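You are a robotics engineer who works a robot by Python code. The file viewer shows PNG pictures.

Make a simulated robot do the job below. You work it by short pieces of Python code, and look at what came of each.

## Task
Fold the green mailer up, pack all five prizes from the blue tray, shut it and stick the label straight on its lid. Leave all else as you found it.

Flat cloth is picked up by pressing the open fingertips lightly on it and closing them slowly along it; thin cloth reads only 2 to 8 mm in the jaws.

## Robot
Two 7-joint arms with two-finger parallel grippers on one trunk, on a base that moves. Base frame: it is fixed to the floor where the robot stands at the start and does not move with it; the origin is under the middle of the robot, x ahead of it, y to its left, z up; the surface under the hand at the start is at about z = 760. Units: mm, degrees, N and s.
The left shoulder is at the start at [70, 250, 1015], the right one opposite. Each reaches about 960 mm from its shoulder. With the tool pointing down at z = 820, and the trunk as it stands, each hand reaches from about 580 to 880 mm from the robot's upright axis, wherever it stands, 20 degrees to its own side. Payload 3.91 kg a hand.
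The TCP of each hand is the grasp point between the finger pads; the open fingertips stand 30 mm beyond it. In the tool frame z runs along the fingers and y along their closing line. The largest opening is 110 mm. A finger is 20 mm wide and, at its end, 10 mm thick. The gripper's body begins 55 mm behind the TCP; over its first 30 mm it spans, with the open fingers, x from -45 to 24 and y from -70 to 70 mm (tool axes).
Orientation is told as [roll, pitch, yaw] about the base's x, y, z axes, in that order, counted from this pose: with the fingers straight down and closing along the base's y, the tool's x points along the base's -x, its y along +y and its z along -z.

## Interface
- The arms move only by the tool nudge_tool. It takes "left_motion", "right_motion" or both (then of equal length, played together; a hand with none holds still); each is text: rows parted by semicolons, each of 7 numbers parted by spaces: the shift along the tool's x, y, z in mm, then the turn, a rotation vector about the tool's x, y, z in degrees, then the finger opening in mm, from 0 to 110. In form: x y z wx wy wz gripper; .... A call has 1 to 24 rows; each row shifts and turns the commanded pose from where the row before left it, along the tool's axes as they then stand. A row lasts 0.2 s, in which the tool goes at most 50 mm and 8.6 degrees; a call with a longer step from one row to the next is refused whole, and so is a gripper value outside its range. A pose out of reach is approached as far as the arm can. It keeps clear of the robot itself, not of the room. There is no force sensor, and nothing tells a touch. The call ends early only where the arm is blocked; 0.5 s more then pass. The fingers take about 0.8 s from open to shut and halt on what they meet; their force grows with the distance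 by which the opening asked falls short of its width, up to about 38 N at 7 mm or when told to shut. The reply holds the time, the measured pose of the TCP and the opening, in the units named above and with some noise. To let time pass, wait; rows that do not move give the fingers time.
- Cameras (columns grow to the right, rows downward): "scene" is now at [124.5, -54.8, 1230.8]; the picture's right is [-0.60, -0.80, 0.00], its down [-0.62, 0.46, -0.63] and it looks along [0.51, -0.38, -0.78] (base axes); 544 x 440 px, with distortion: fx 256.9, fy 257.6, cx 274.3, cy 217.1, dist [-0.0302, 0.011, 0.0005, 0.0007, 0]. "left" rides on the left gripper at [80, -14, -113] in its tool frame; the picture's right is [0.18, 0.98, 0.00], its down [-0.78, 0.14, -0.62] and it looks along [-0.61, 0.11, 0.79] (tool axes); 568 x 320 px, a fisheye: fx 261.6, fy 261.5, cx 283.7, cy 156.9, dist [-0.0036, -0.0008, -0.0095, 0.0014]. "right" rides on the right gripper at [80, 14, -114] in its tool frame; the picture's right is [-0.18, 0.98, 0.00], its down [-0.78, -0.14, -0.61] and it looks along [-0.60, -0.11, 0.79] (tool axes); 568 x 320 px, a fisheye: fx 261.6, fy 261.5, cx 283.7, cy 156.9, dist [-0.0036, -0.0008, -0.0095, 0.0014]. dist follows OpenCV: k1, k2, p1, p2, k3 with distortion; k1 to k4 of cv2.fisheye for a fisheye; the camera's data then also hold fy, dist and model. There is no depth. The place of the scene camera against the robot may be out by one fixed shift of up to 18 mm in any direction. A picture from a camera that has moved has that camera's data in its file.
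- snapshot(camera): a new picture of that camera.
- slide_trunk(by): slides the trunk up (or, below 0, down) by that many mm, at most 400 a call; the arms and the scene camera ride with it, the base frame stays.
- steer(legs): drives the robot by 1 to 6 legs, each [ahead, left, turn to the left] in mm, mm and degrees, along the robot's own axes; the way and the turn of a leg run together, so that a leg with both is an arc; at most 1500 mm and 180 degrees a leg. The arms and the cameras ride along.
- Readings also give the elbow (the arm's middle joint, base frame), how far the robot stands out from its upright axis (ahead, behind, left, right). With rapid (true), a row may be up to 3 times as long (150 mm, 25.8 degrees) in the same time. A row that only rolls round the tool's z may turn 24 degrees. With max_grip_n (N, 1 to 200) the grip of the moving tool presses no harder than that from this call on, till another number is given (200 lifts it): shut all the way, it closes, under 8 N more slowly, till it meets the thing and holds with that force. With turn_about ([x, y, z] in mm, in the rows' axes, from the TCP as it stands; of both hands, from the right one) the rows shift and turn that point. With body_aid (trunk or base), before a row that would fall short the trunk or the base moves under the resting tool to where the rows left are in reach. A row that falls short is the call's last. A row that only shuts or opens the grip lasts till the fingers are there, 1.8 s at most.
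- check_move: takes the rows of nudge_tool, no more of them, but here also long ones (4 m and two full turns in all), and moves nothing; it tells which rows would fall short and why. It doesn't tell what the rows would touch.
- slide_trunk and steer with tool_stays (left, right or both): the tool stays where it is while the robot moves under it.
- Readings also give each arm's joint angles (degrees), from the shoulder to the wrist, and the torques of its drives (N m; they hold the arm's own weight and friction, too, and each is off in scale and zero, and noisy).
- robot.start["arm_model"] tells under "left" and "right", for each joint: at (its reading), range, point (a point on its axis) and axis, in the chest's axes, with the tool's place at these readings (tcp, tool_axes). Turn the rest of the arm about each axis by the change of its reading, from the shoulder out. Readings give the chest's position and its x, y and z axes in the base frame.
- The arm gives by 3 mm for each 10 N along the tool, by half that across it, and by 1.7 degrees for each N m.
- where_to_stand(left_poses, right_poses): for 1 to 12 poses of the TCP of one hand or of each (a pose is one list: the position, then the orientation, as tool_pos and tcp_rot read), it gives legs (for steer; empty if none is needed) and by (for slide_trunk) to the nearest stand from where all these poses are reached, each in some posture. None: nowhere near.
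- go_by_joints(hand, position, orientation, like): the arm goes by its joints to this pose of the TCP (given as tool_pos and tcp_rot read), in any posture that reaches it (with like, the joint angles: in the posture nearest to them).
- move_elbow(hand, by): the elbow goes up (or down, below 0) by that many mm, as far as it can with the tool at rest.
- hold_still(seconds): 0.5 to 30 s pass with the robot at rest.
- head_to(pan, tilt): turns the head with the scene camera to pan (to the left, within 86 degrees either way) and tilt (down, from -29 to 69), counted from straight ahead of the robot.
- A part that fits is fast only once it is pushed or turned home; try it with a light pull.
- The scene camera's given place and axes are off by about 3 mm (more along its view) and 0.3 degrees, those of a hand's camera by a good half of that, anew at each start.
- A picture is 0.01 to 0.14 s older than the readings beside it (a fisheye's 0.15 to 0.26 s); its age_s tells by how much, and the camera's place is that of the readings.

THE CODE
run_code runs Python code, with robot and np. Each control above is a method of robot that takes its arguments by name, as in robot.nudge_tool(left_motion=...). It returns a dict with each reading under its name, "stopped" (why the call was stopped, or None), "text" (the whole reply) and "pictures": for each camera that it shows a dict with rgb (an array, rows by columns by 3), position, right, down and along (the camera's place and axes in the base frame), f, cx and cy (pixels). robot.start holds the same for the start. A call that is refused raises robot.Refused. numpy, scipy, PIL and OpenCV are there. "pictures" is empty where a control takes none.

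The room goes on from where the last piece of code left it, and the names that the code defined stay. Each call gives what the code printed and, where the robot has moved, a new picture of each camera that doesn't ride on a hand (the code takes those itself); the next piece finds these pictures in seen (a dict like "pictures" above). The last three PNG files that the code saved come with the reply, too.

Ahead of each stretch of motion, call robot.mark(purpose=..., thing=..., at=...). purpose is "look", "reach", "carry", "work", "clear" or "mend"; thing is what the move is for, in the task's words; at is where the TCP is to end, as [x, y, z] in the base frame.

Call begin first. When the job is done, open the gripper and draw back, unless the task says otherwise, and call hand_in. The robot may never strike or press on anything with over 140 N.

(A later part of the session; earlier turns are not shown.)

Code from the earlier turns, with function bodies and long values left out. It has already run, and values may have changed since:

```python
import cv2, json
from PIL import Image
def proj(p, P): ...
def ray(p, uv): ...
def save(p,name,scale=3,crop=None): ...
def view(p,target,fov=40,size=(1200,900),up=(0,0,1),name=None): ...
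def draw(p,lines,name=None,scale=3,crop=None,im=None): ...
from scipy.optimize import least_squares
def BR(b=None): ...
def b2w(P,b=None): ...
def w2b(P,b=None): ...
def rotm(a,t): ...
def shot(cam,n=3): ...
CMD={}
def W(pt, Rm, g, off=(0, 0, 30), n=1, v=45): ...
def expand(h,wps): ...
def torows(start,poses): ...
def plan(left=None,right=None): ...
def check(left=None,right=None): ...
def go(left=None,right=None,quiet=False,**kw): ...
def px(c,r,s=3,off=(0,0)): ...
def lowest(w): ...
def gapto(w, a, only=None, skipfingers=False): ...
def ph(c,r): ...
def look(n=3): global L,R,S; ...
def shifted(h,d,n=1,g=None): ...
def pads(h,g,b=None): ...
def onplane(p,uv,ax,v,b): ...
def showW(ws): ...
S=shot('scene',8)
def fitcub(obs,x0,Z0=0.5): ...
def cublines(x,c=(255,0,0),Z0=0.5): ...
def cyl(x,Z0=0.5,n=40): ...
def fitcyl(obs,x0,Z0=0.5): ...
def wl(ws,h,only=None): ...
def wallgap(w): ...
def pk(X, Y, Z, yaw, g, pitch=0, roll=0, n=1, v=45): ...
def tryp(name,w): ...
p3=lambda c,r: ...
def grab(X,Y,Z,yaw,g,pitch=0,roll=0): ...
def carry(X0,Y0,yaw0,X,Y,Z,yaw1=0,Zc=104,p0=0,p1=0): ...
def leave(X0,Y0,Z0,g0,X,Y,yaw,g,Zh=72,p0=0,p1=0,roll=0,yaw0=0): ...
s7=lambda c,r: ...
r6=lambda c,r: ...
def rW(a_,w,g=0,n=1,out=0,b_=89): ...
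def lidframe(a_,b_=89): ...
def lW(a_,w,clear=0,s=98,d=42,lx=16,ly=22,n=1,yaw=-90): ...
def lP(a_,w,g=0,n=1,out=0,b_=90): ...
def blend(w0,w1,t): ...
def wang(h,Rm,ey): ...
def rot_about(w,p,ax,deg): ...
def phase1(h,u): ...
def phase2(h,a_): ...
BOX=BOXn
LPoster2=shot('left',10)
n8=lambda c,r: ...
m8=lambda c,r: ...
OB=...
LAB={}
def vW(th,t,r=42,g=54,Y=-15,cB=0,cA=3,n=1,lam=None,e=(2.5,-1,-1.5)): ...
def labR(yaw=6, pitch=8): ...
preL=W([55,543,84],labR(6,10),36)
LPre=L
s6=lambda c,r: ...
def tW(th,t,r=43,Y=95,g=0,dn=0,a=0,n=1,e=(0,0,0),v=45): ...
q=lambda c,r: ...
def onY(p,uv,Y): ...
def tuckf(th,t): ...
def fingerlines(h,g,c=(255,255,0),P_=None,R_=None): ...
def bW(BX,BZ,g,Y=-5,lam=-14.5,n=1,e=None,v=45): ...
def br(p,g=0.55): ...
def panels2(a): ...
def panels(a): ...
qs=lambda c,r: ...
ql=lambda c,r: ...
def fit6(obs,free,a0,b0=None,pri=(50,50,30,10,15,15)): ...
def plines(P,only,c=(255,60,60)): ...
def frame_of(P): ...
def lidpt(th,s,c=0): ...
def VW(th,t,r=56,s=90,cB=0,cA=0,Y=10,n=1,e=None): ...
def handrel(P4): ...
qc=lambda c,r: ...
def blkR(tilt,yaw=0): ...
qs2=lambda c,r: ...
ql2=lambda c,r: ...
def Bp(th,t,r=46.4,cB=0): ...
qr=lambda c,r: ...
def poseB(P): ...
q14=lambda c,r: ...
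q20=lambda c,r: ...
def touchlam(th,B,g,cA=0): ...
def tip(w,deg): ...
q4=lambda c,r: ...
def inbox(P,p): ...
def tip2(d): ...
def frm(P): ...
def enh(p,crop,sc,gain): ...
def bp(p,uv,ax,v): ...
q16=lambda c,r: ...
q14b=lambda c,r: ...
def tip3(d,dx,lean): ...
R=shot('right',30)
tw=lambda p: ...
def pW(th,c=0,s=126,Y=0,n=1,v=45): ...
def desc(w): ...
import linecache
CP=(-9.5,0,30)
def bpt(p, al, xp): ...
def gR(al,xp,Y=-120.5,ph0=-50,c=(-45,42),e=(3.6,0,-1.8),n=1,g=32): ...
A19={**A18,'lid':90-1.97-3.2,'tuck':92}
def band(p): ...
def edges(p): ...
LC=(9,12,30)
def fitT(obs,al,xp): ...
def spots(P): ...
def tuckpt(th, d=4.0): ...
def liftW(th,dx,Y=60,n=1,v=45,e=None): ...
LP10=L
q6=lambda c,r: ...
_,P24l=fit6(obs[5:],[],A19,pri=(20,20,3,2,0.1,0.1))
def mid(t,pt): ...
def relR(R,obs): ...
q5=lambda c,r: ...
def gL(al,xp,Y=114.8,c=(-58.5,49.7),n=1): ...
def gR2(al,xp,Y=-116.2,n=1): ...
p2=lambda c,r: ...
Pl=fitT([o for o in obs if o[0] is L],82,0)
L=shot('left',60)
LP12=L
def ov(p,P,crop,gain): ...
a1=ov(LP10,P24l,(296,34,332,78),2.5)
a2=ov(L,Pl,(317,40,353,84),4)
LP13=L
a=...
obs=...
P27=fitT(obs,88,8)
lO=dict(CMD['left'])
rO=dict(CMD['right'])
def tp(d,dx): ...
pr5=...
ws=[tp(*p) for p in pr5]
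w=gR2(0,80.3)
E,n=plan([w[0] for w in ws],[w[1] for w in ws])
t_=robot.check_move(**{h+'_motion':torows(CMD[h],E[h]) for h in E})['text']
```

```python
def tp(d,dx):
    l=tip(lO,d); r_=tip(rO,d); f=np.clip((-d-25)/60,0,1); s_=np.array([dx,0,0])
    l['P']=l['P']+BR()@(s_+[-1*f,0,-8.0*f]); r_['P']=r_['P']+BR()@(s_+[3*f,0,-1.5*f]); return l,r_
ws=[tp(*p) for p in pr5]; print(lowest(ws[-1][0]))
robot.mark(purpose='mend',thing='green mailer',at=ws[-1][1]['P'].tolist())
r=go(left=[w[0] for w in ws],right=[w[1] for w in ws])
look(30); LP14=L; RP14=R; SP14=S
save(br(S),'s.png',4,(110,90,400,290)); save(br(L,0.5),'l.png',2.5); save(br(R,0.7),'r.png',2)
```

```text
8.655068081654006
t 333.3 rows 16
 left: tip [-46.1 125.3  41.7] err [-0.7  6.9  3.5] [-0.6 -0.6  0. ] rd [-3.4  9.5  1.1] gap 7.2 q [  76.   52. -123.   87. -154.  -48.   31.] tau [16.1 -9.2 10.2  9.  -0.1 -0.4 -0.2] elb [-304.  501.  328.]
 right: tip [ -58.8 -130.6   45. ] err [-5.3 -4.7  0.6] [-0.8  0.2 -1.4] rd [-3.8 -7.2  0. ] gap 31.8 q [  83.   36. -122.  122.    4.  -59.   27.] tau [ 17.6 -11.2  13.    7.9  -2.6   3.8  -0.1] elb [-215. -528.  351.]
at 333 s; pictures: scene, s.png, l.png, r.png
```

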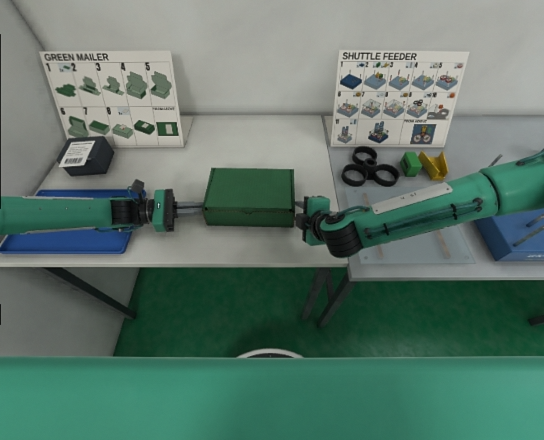

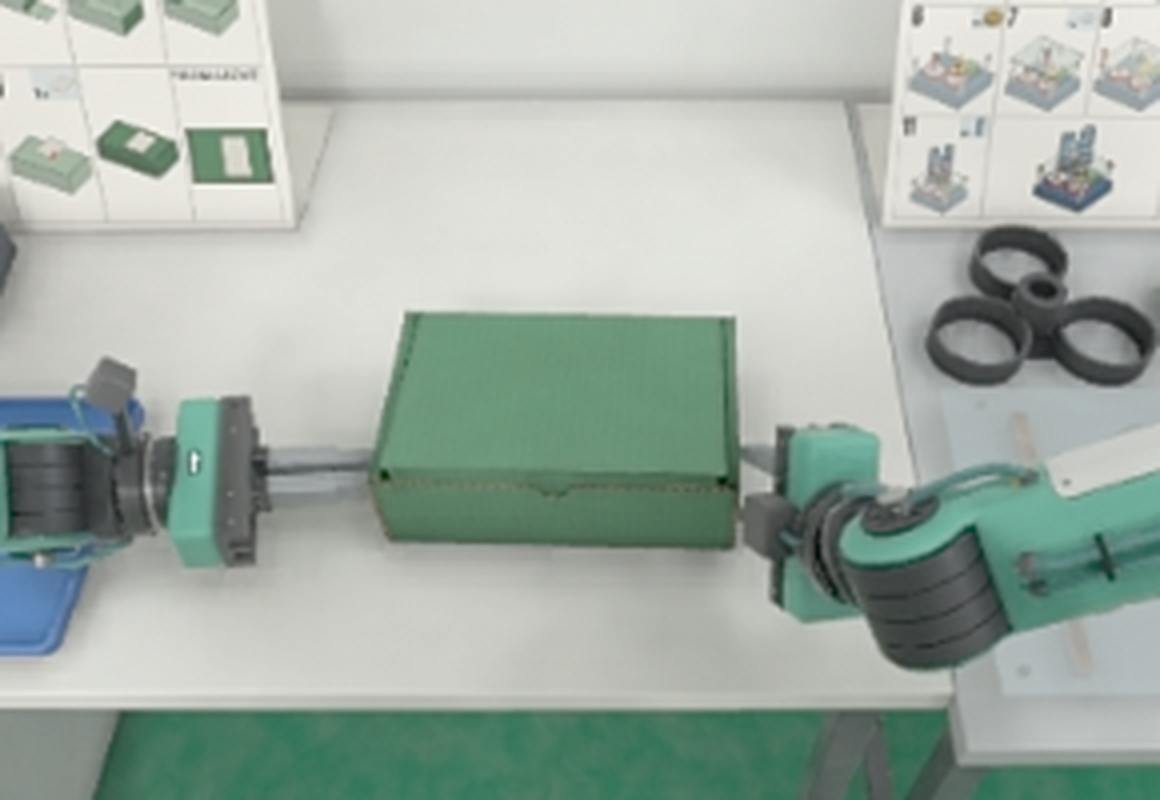

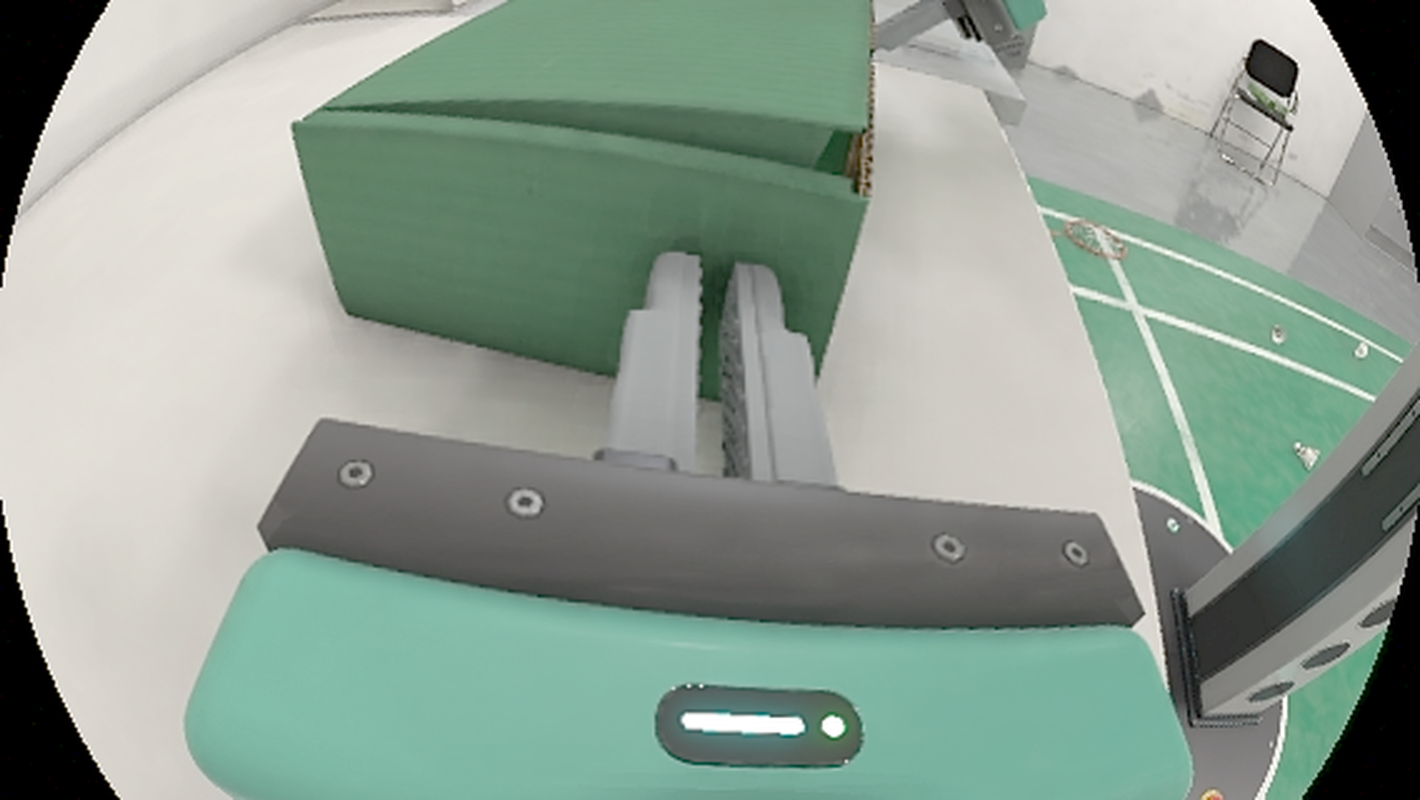

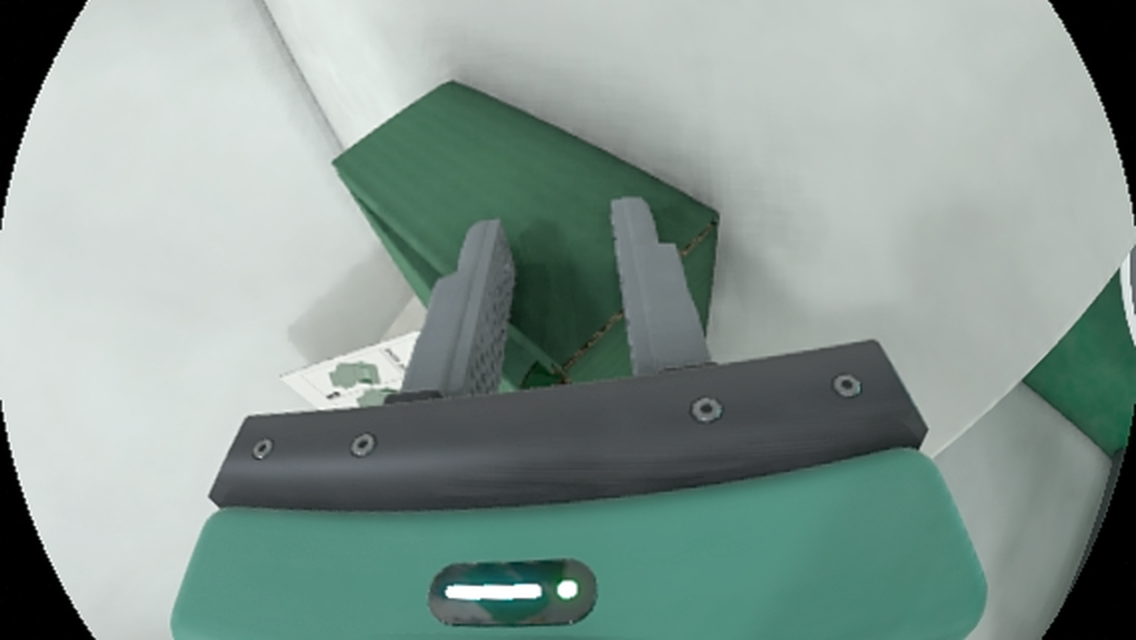

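```python
obs=[(S,'base',3,q4(387,541)),(S,'base',0,q4(733,548)),(S,'oL',3,q4(370,481)),(S,'oR',3,q4(739,490)),(S,'oL',2,q4(406,312)),(S,'oR',2,q4(735,318)),
 (R,'oR',1,p2(452,80)),(R,'oR',0,p2(719,215)),(R,'oR',2,p2(332,162)),(R,'oR',3,p2(564,374)),
 (L,'oL',1,ph(347,314)),(L,'oL',2,ph(292,126)),(L,'oL',3,ph(867,200)),(L,'oL',(0,1),ph(600,374)),(L,'oL',(0,3),ph(821,378))]
P28=fitT(obs,0,80); spots(P28)
b28=poseB(P28); print(b28)
BOX['o']=b28['o'].copy(); BOX['yaw']=b28['yaw']
eR=np.array([4.5,-4.0,-1.4])
cur=dict(CMD['right']); end=pW(4.2,10,s=126)
def mid(t,pt): return W(np.array(pt,float)+eR,BR().T@blend(cur,end,t),32,off=CP)
seq=[shifted('right',[0,-16,0]),mid(.15,[-52,-152,78]),mid(.42,[-42,-128,120]),mid(.7,[-33,-62,119]),mid(.9,[-26,-8,105]),pW(4.2,7)]
for p in expand('right',seq): print(w2b(p['P']+p['R']@[0,0,30]).round(0),gapto(dict(p,P=p['P']-BR()@eR),A19,['lid','oR','sR','front']),round(lowest(p)))
check(right=seq+[pW(0),pW(-2.5)])
l0=shifted('left',[0,14,1]); l1=shifted('left',[0,36,18]); showW([l0,l1])
```

```text
pivot xyz, yaw pitch roll [76.6 -2.9 -0.1 -2.2  0.  -0.2] res [-0.4 -0.7 -1.1  0.9 -2.4 -0.6 -0.6  0.6 -0.2 -1.3  0.3 -0.1 -0.7 -1.9  0.3  2.8 -0.8 -2.4 -1.5 -1.8 -0.  -0.6 -0.4 -0.9  1.4  2.2  0.1 -0.2]
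right [array([ -35.9, -123.5,   64.5]), array([ -52.8, -124. ,   44.8]), array([ -69.7, -124.4,   25. ])]
left [-59.3 119.3  48.1]
{'o': array([ 422.08, -371.97,  762.84]), 'yaw': np.float64(-6.697250146954619)}
[ -45. -143.   45.] {'front': 14, 'lid': 22, 'oR': 5, 'sR': 7} 23
[ -45. -165.   75.] {'front': 34, 'lid': 39, 'oR': 28, 'sR': 29} 55
[ -41. -153.   96.] {'front': 28, 'lid': 29, 'oR': 20, 'sR': 20} 78
[ -36. -141.  117.] {'front': 40, 'lid': 28, 'oR': 34, 'sR': 34} 102
[ -32. -108.  117.] {'front': 41, 'lid': 23, 'oR': 34, 'sR': 32} 105
[-28. -75. 117.] {'lid': 26} 108
[-25. -48. 110.] {'front': 43, 'lid': 21} 103
[-21. -21. 103.] {'front': 42, 'lid': 17} 99
[-19.  -4.  91.] {'front': 38, 'lid': 7} 88
11 rows: every row is in reach
 tip [-46.2 130.6  38.9] z [ 0.22 -0.96 -0.16] x [-0.04 -0.17  0.98] g 7.0 n 1
 tip [-46.2 152.6  55.9] z [ 0.22 -0.96 -0.16] x [-0.04 -0.17  0.98] g 7.0 n 1
at 333 s; pictures: scene
```

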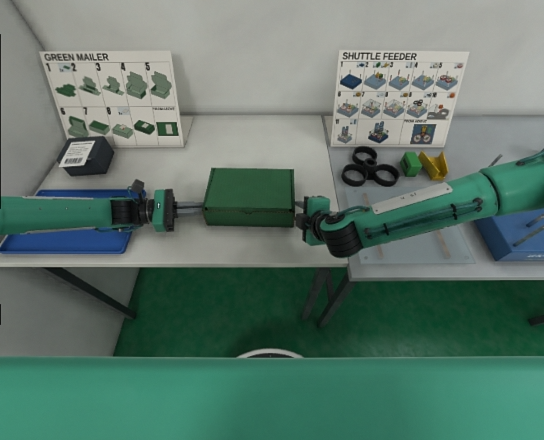

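```python
robot.mark(purpose='clear',thing='green mailer',at=seq[1]['P'].tolist())
r=go(left=[l0,l1],right=seq[:2],quiet=True)
if not r['stopped']:
    ws=seq[2:]+[pW(2.5),pW(0.3),pW(-1.3)]
    robot.mark(purpose='work',thing='lid of the green mailer',at=ws[-1]['P'].tolist())
    r=go(right=ws)
look(6); save(br(S),'s.png',6,(180,135,330,245)); save(br(R,0.7),'r.png',2); save(br(L,0.6),'l.png',2.5)
print(pads('right',32))
```

```text
t 336.4 rows 10
 left: tip [-48.3 149.3  57.7] err [-2.1 -3.3  1.7] [-0.3 -0.6 -0.1] rd [-4.6  1.   0.4] gap 7.4 q [  79.   55. -124.   88. -156.  -50.   34.] tau [18.   1.8  7.9  2.5  0.5 -0.8 -0. ] elb [-332.  501.  346.]
 right: tip [-24.2   1.7  72.8] err [-4.5  5.6  1.2] [ 0.2  0.2 -0.3] rd [-2.7  2.  -0. ] gap 31.7 q [  97.    6. -116.   85.   94.  -64.   -9.] tau [23.2  0.4  8.  -1.  -0.  -0.1 -0. ] elb [-132. -334.  442.]
[array([-8.2, 11.6, 74.2]), array([-8.3, -8.4, 74.1]), array([-40.1,  11.8,  71.5]), array([-40.2,  -8.2,  71.4])]
at 336 s; pictures: scene, s.png, r.png, l.png
```

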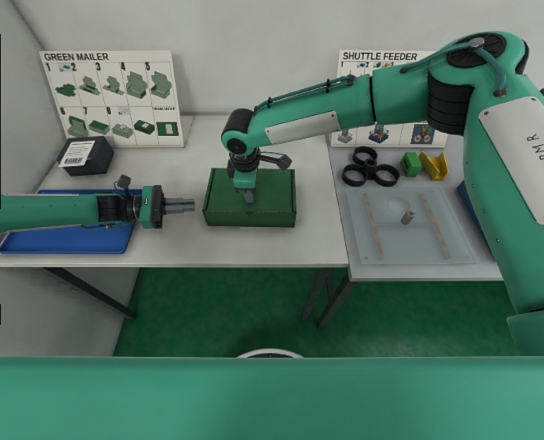

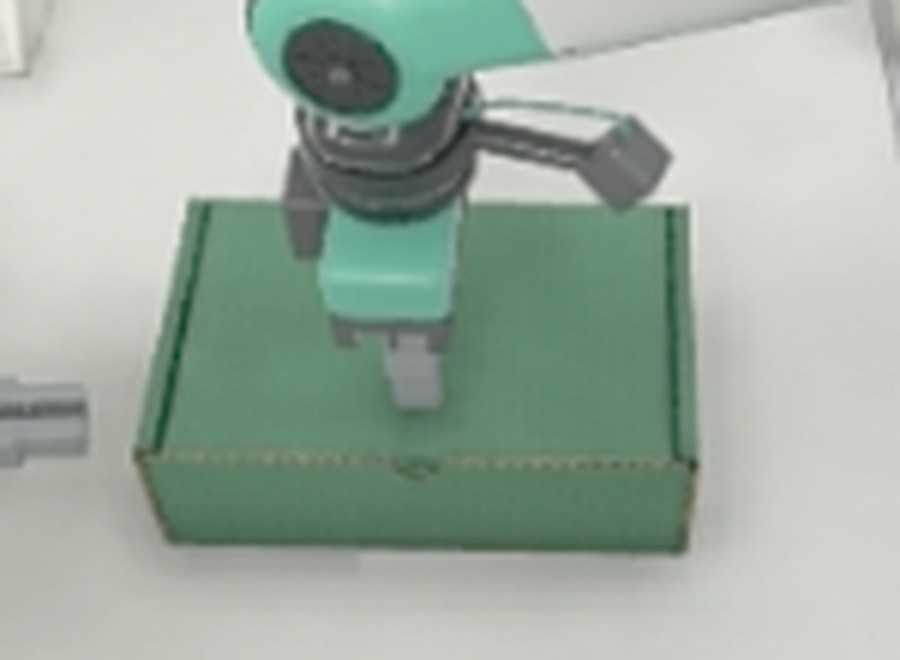

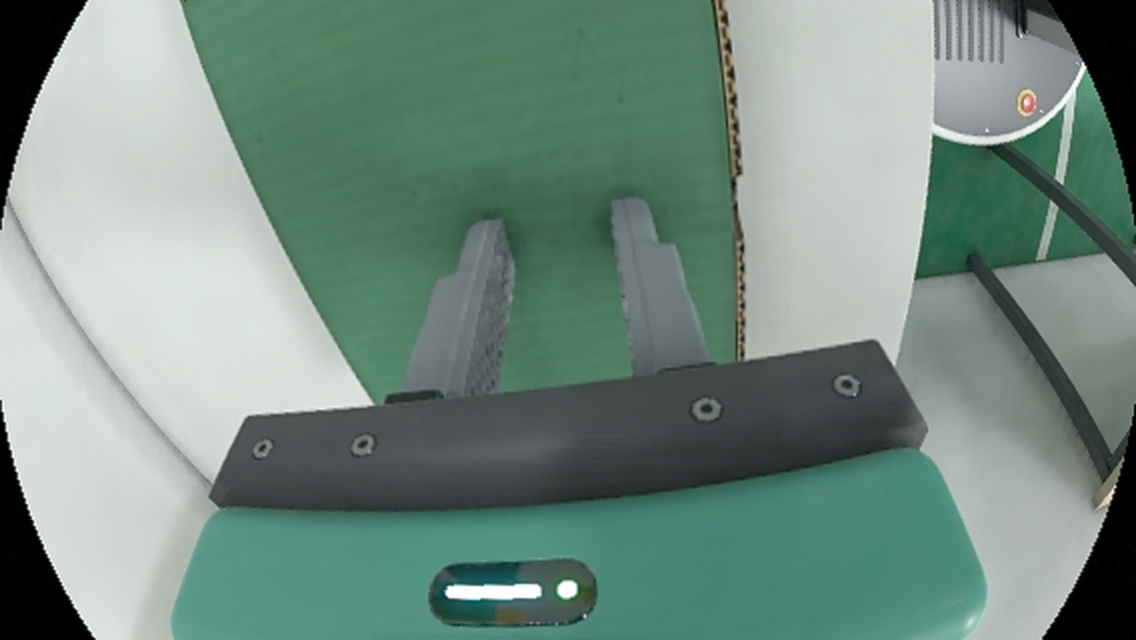

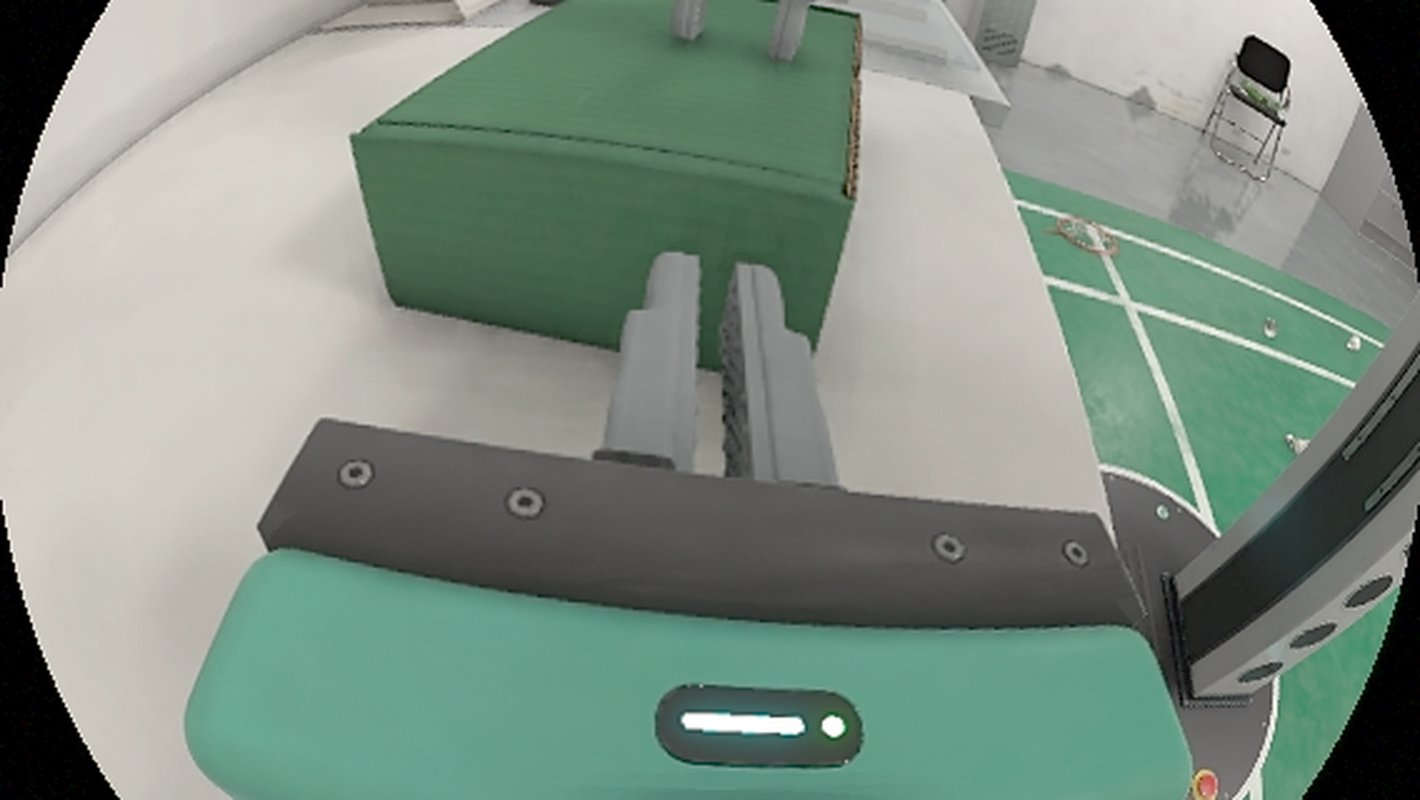

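```python
LP15=L; RP15=R; SP15=S
A20={**A19,'lid':90-1.97+0.6,'tuck':88}
save(br(LPre,0.8),'a.png',2.5); save(br(LPoster2,0.8),'b.png',2.5); save(br(S,0.8),'c.png',10,(35,100,195,190))
print({k:w2b(v).round(1) for k,v in LAB.items()}); print(desc(preL))
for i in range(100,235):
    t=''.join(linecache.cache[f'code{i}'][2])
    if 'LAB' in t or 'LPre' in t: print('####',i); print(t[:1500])
```

```text
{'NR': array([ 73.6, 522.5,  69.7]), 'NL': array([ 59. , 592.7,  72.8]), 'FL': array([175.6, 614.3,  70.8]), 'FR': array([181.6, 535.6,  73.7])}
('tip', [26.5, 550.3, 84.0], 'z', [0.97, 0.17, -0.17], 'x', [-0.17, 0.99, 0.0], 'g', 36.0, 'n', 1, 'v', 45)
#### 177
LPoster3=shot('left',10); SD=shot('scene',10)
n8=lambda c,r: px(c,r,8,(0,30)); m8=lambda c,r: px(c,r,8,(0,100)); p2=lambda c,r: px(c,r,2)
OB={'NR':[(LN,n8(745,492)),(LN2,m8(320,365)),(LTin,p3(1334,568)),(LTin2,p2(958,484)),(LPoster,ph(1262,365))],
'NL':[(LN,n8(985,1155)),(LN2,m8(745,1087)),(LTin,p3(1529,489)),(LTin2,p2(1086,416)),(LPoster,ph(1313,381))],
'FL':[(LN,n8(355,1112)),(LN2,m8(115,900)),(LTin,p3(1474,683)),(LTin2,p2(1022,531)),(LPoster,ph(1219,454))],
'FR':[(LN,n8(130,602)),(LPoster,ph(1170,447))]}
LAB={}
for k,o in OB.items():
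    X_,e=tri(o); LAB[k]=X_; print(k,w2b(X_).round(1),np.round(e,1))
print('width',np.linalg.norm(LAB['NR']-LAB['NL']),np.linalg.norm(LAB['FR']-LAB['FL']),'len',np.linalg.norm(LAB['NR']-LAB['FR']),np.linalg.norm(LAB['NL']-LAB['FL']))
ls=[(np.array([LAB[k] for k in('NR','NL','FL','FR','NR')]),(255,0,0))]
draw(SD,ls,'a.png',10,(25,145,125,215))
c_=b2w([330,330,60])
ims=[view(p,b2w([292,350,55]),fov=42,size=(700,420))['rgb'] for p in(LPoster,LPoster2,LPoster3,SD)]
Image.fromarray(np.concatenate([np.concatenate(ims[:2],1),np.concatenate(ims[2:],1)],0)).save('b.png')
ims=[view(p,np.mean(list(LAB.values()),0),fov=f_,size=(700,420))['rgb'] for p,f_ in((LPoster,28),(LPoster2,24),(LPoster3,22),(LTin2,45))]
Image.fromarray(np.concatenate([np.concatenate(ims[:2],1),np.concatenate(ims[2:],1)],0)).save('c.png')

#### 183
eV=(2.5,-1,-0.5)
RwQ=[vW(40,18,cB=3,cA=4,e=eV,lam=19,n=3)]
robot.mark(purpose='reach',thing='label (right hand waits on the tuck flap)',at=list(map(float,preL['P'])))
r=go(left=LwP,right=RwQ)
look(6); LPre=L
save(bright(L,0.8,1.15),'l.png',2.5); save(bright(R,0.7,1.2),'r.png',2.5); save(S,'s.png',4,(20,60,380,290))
at 336 s; pictures: a.png, b.png, c.png
```

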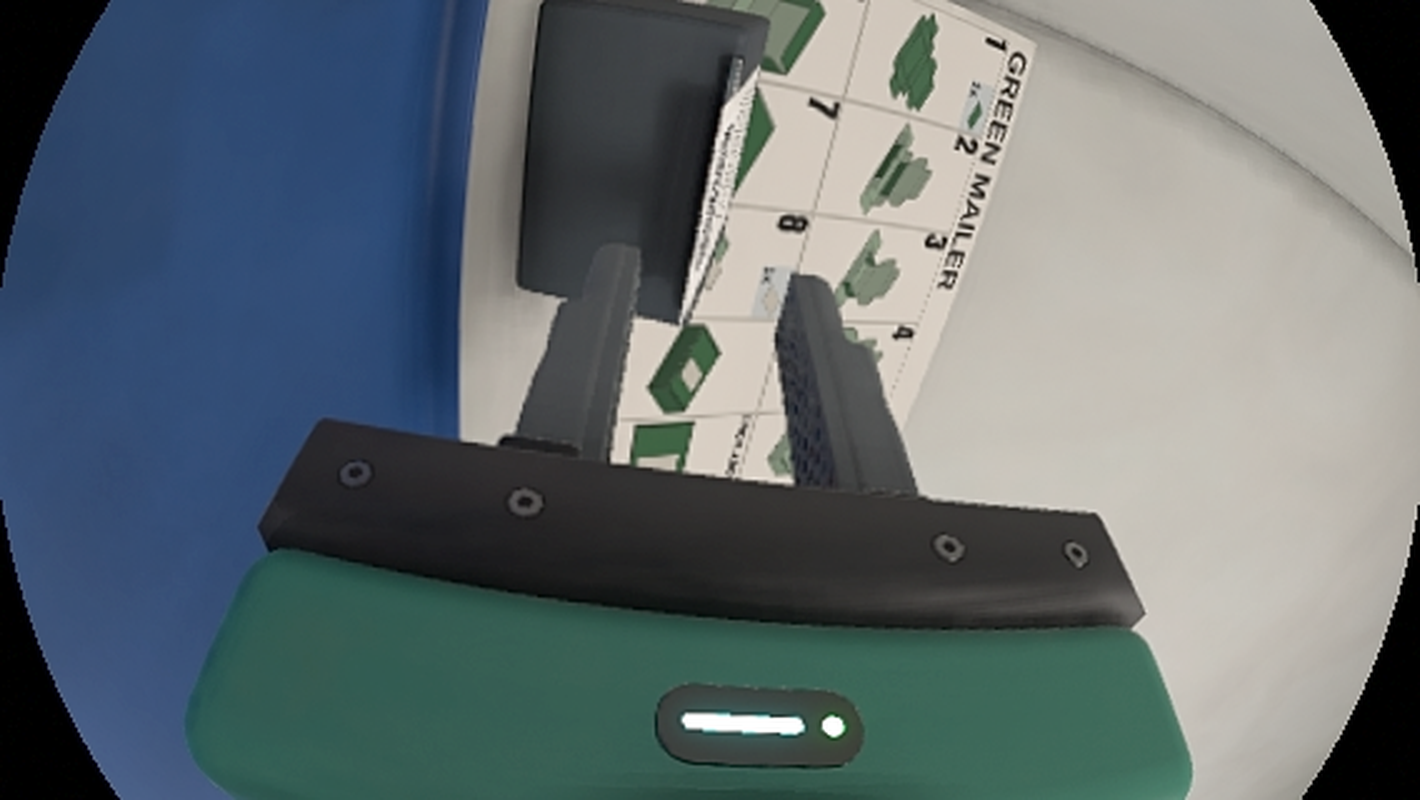

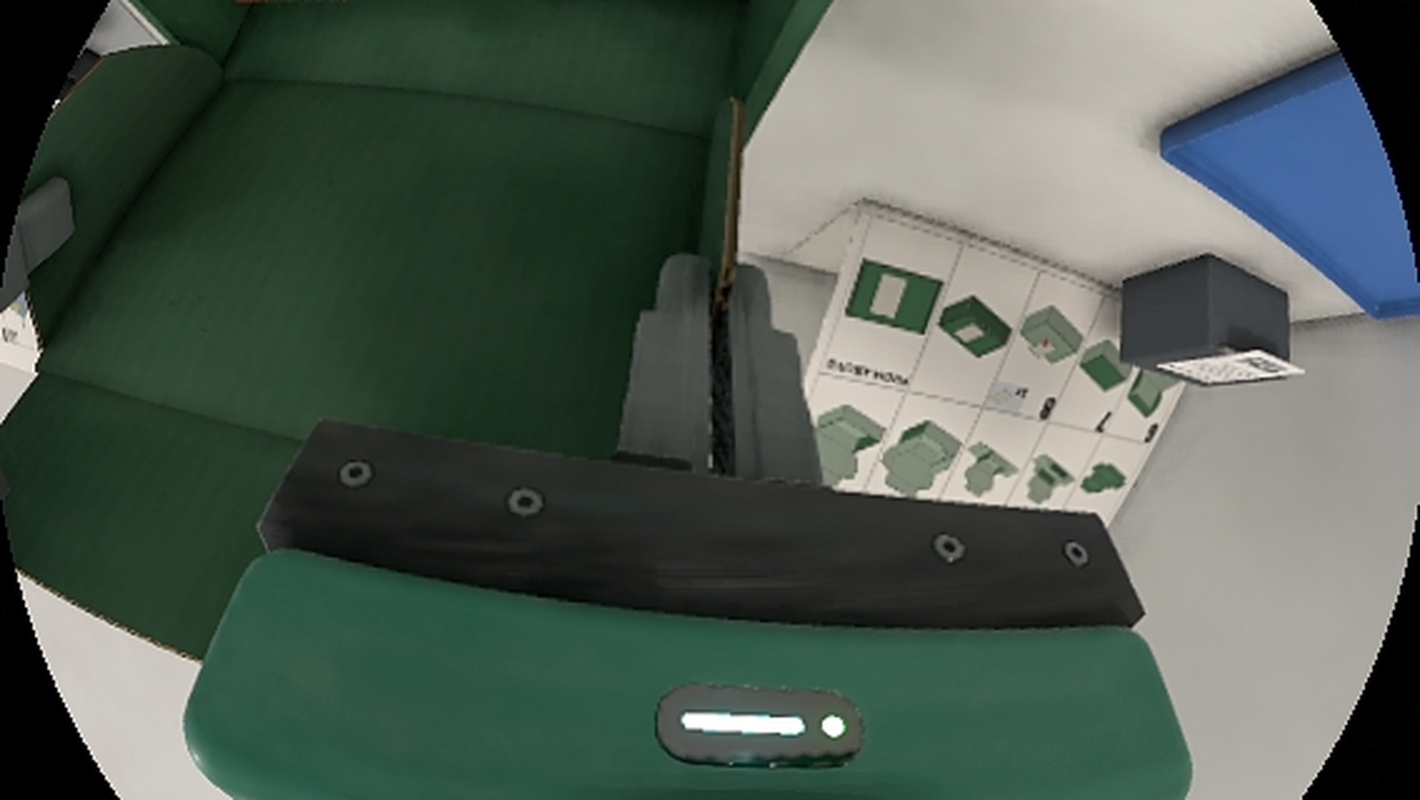

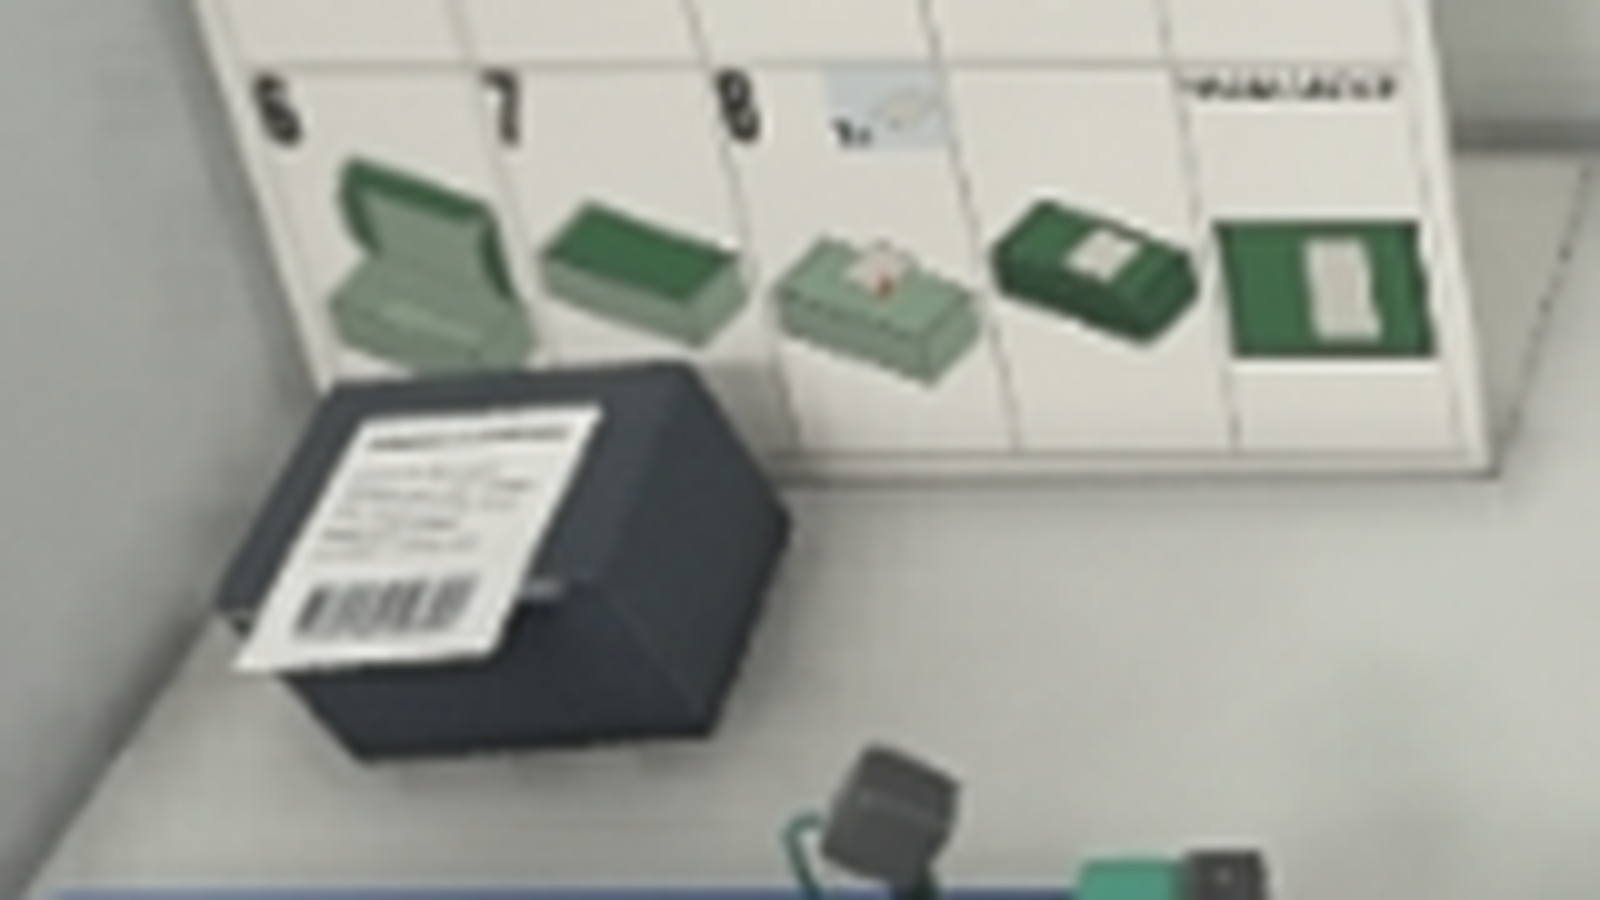

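```python
Sx=shot('scene',30)
def rect(p,quad,size=(750,480),m=90):
    # quad: pixel corners of the drawn box (top-left, top-right, bottom-right, bottom-left); work on undistorted rays
    v=view(p,np.asarray(p['position'])+300*ray(p,np.mean(quad,0))[0],fov=25,size=(1200,900))
    q=proj(v,[np.asarray(p['position'])+300*ray(p,np.asarray(u,float))[0] for u in quad]).astype(np.float32)
    H=cv2.getPerspectiveTransform(q,np.float32([[m,m],[m+size[0],m],[m+size[0],m+size[1]],[m,m+size[1]]]))
    return cv2.warpPerspective(v['rgb'],H,(size[0]+2*m,size[1]+2*m),flags=cv2.INTER_CUBIC)
c10=lambda c,r: px(c,r,10,(35,100))
a=rect(Sx,[c10(1213,221),c10(1416,221),c10(1437,356),c10(1233,358)])
b=rect(LPoster2,[ph(925,336),ph(846,313),ph(866,259),ph(943,280)])
im=np.hstack([a,b]); 
for k in range(2):
    for x in range(0,751,75): cv2.line(im,(k*930+90+x,80),(k*930+90+x,100),(255,0,0),1)
Image.fromarray(im).save('a.png')
save(br(LPoster2,0.8),'b.png',9,(330,95,440,175))
```

```text
at 336 s; pictures: a.png, b.png
```

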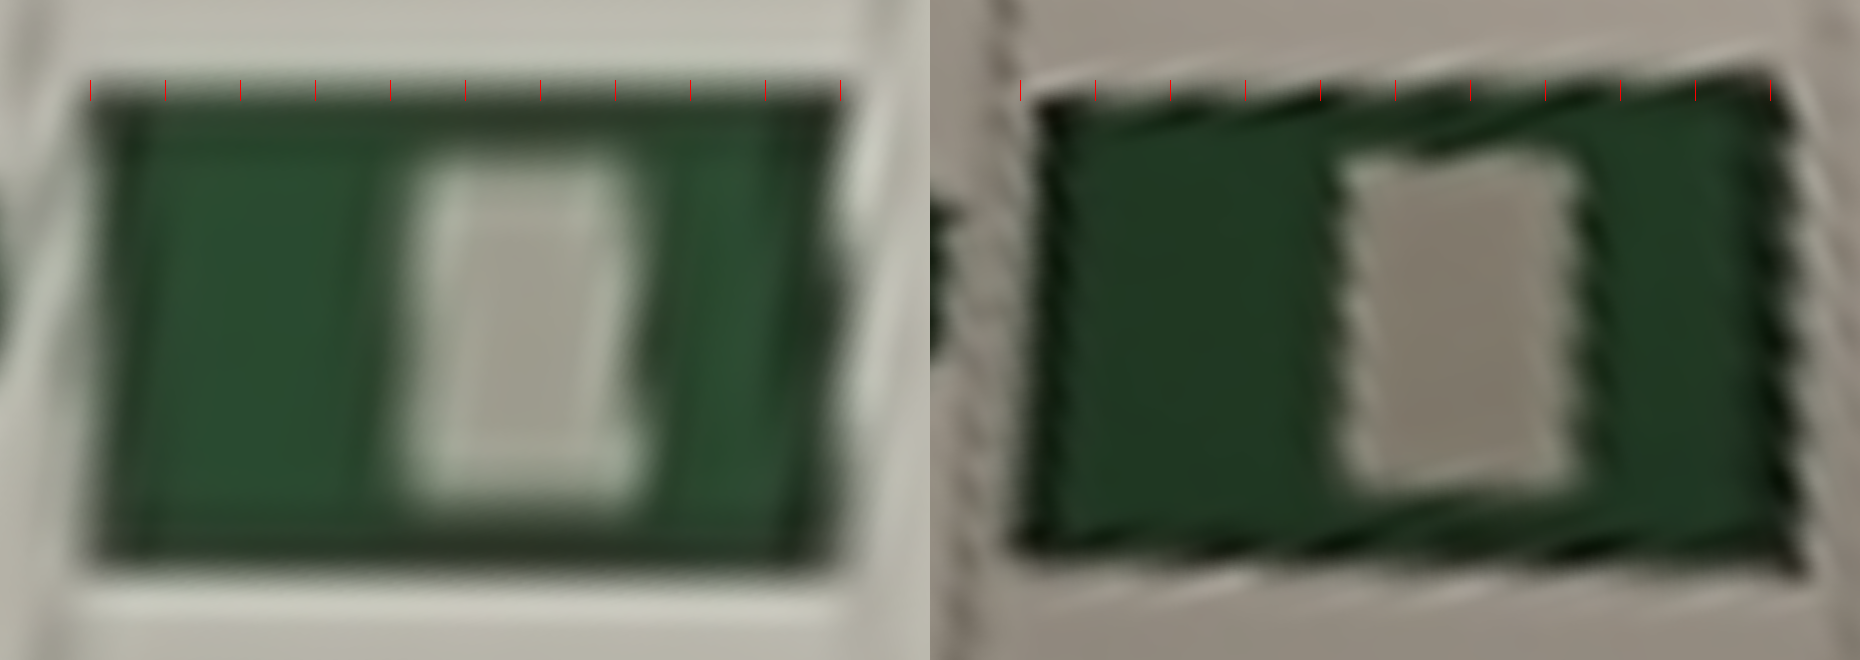

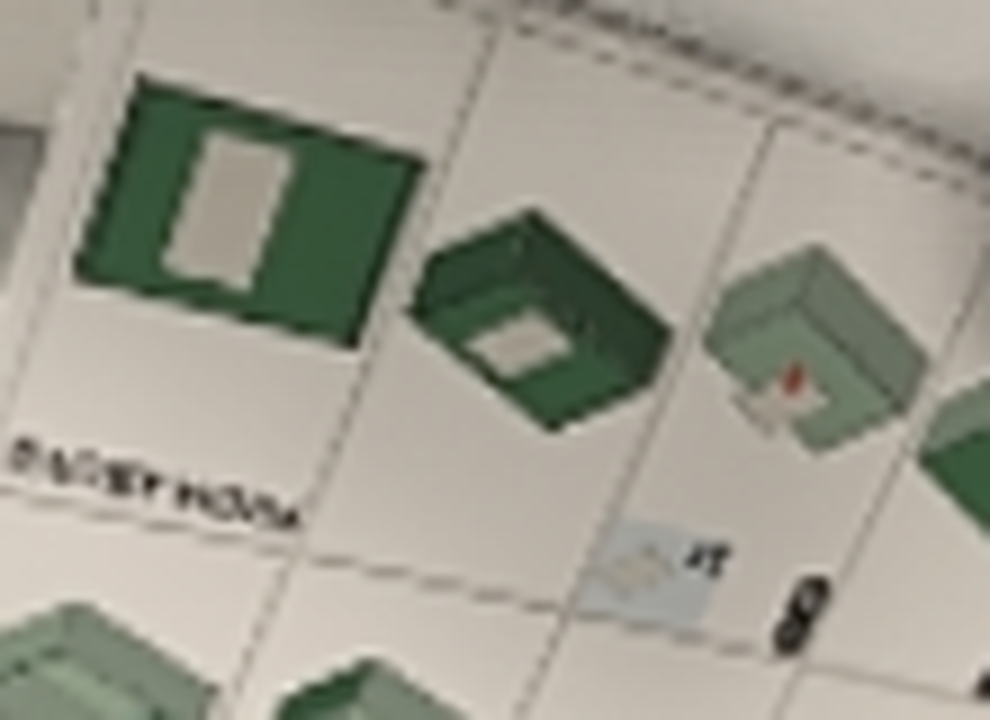

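```python
cr=(50,132,105,175); sc=24
save(Sx,'a.png',sc,cr)
save(br(LPre,0.8),'b.png',8,(250,10,330,140))
print(w2b(LPre['position']))
```

```text
[-131.07  603.5    90.79]
at 336 s; pictures: a.png, b.png
```

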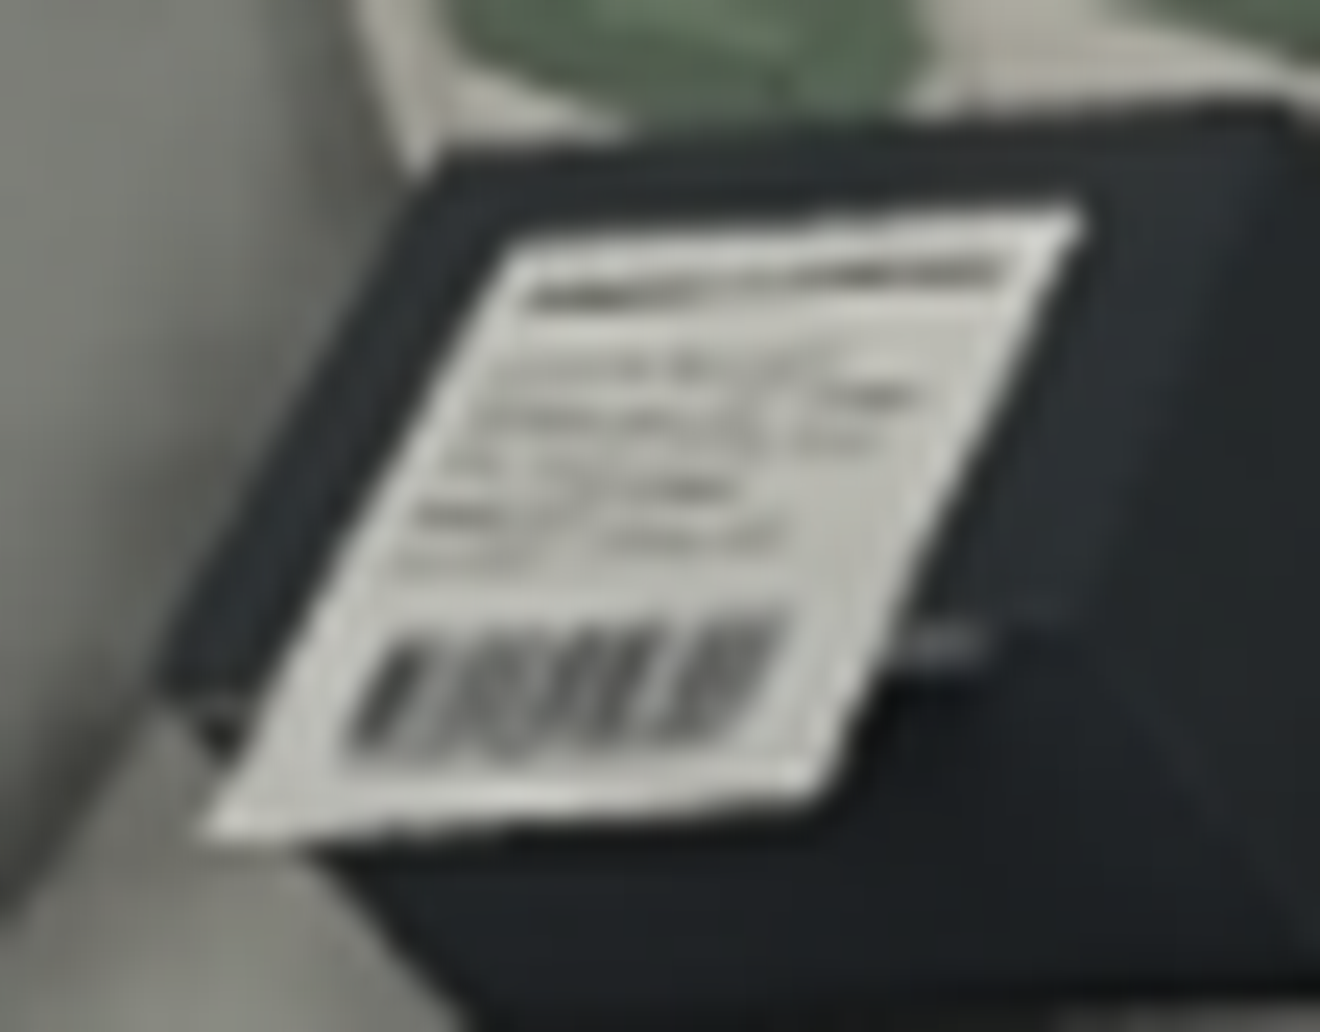

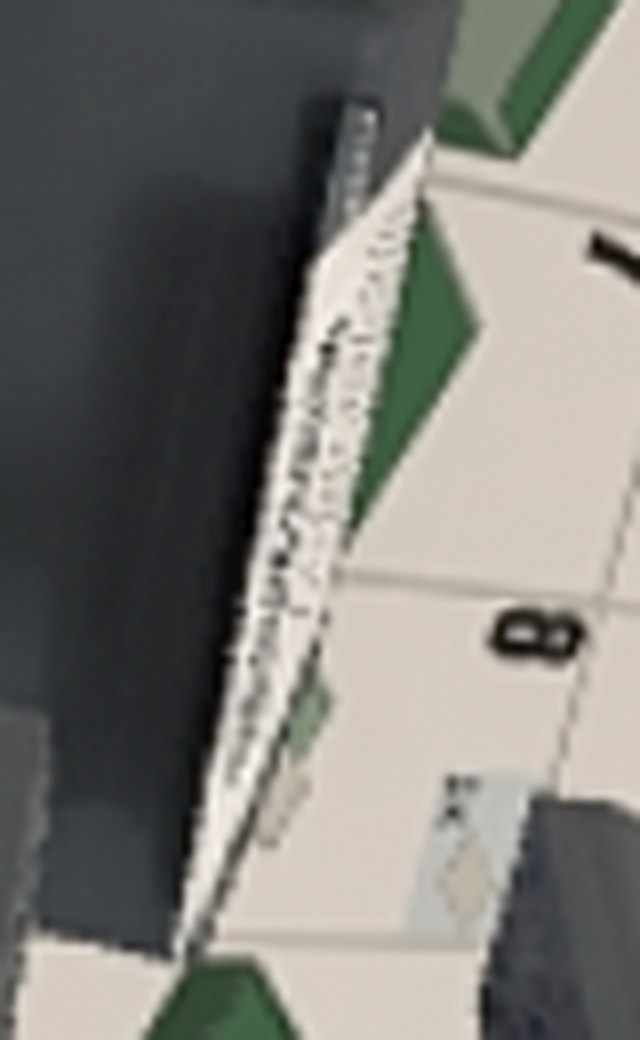

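```python
s24=lambda c,r: px(c,r,24,(50,132)); l8=lambda c,r: px(c,r,8,(250,10))
OB2={k:list(v) for k,v in OB.items()}
OB2['NL']+=[(Sx,s24(195,843)),(LPre,l8(313,260))]; OB2['NR']+=[(Sx,s24(822,797)),(LPre,l8(175,962))]
OB2['FL']+=[(Sx,s24(512,240)),(LPre,l8(432,128))]; OB2['FR']+=[(Sx,s24(1092,205))]
def labpts(x):
    Rm=rotm([0,0,1],np.radians(x[3]))@rotm([0,1,0],np.radians(x[4]))@rotm([1,0,0],np.radians(x[5]))
    return {k:b2w(x[:3]+Rm@np.array(v)) for k,v in dict(NR=(0,-x[7]/2,0),NL=(0,x[7]/2,0),FL=(x[6],x[7]/2,0),FR=(x[6],-x[7]/2,0)).items()}
def resl(x,use):
    P=labpts(x); o=[]
    for k,v in OB2.items():
        for p,uv in v:
            if use(p): o+=list((proj(p,[P[k]])[0]-uv)*(2 if (p is Sx or p is LPre) else 0.5))
    return np.array(o)
x0=np.array([66,557,72,9,0,0,113,75.])
for nm,use in(('all',lambda p:True),('S+Pre',lambda p:p is Sx or p is LPre)):
    s=least_squares(resl,x0,args=(use,)); print(nm,s.x.round(1),np.abs(s.fun).max().round(1))
for Z in(70,72,74):
    q={k:onplane(Sx,[uv for p,uv in v if p is Sx][0],2,Z,BOX) for k,v in OB2.items()}
    d=(q['FL']+q['FR']-q['NL']-q['NR'])/2; e=(q['NL']+q['FL']-q['NR']-q['FR'])/2
    print(Z,((q['NL']+q['NR'])/2).round(1),'len',np.linalg.norm(d).round(1),'yaw',np.degrees(np.arctan2(d[1],d[0])).round(1),'wid',np.linalg.norm(e).round(1),'yaw',np.degrees(np.arctan2(-e[0],e[1])).round(1))
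for k in('NL','NR','FL'): print(k,[onplane(LPre,[uv for p,uv in OB2[k] if p is LPre][0],0,X_,BOX).round(1) for X_ in ({'NL':60,'NR':72,'FL':172}[k],)])
print('bar',onplane(Sx,s24(980,645),2,70,BOX).round(1),onplane(Sx,s24(185,705),2,70,BOX).round(1))
```

```text
all [ 67.1 557.5  71.5   8.6  -0.   -0.1 116.6  75.7] 3.2
S+Pre [ 69.9 556.7  71.2   8.7  -0.1  -0.2 115.9  77. ] 1.2
70 [ 68.8 556.   70. ] len 117.2 yaw 8.7 wid 78.0 yaw 8.1
72 [ 66.8 553.7  72. ] len 116.7 yaw 8.7 wid 77.7 yaw 8.1
74 [ 64.8 551.4  74. ] len 116.3 yaw 8.7 wid 77.4 yaw 8.1
NL [array([ 60. , 594.9,  71.4])]
NR [array([ 72. , 520.5,  72. ])]
FL [array([172. , 612.5,  72.1])]
bar [102.9 510.1  70. ] [ 87.5 609.1  70. ]
at 336 s; pictures: none, as the robot has not moved
```

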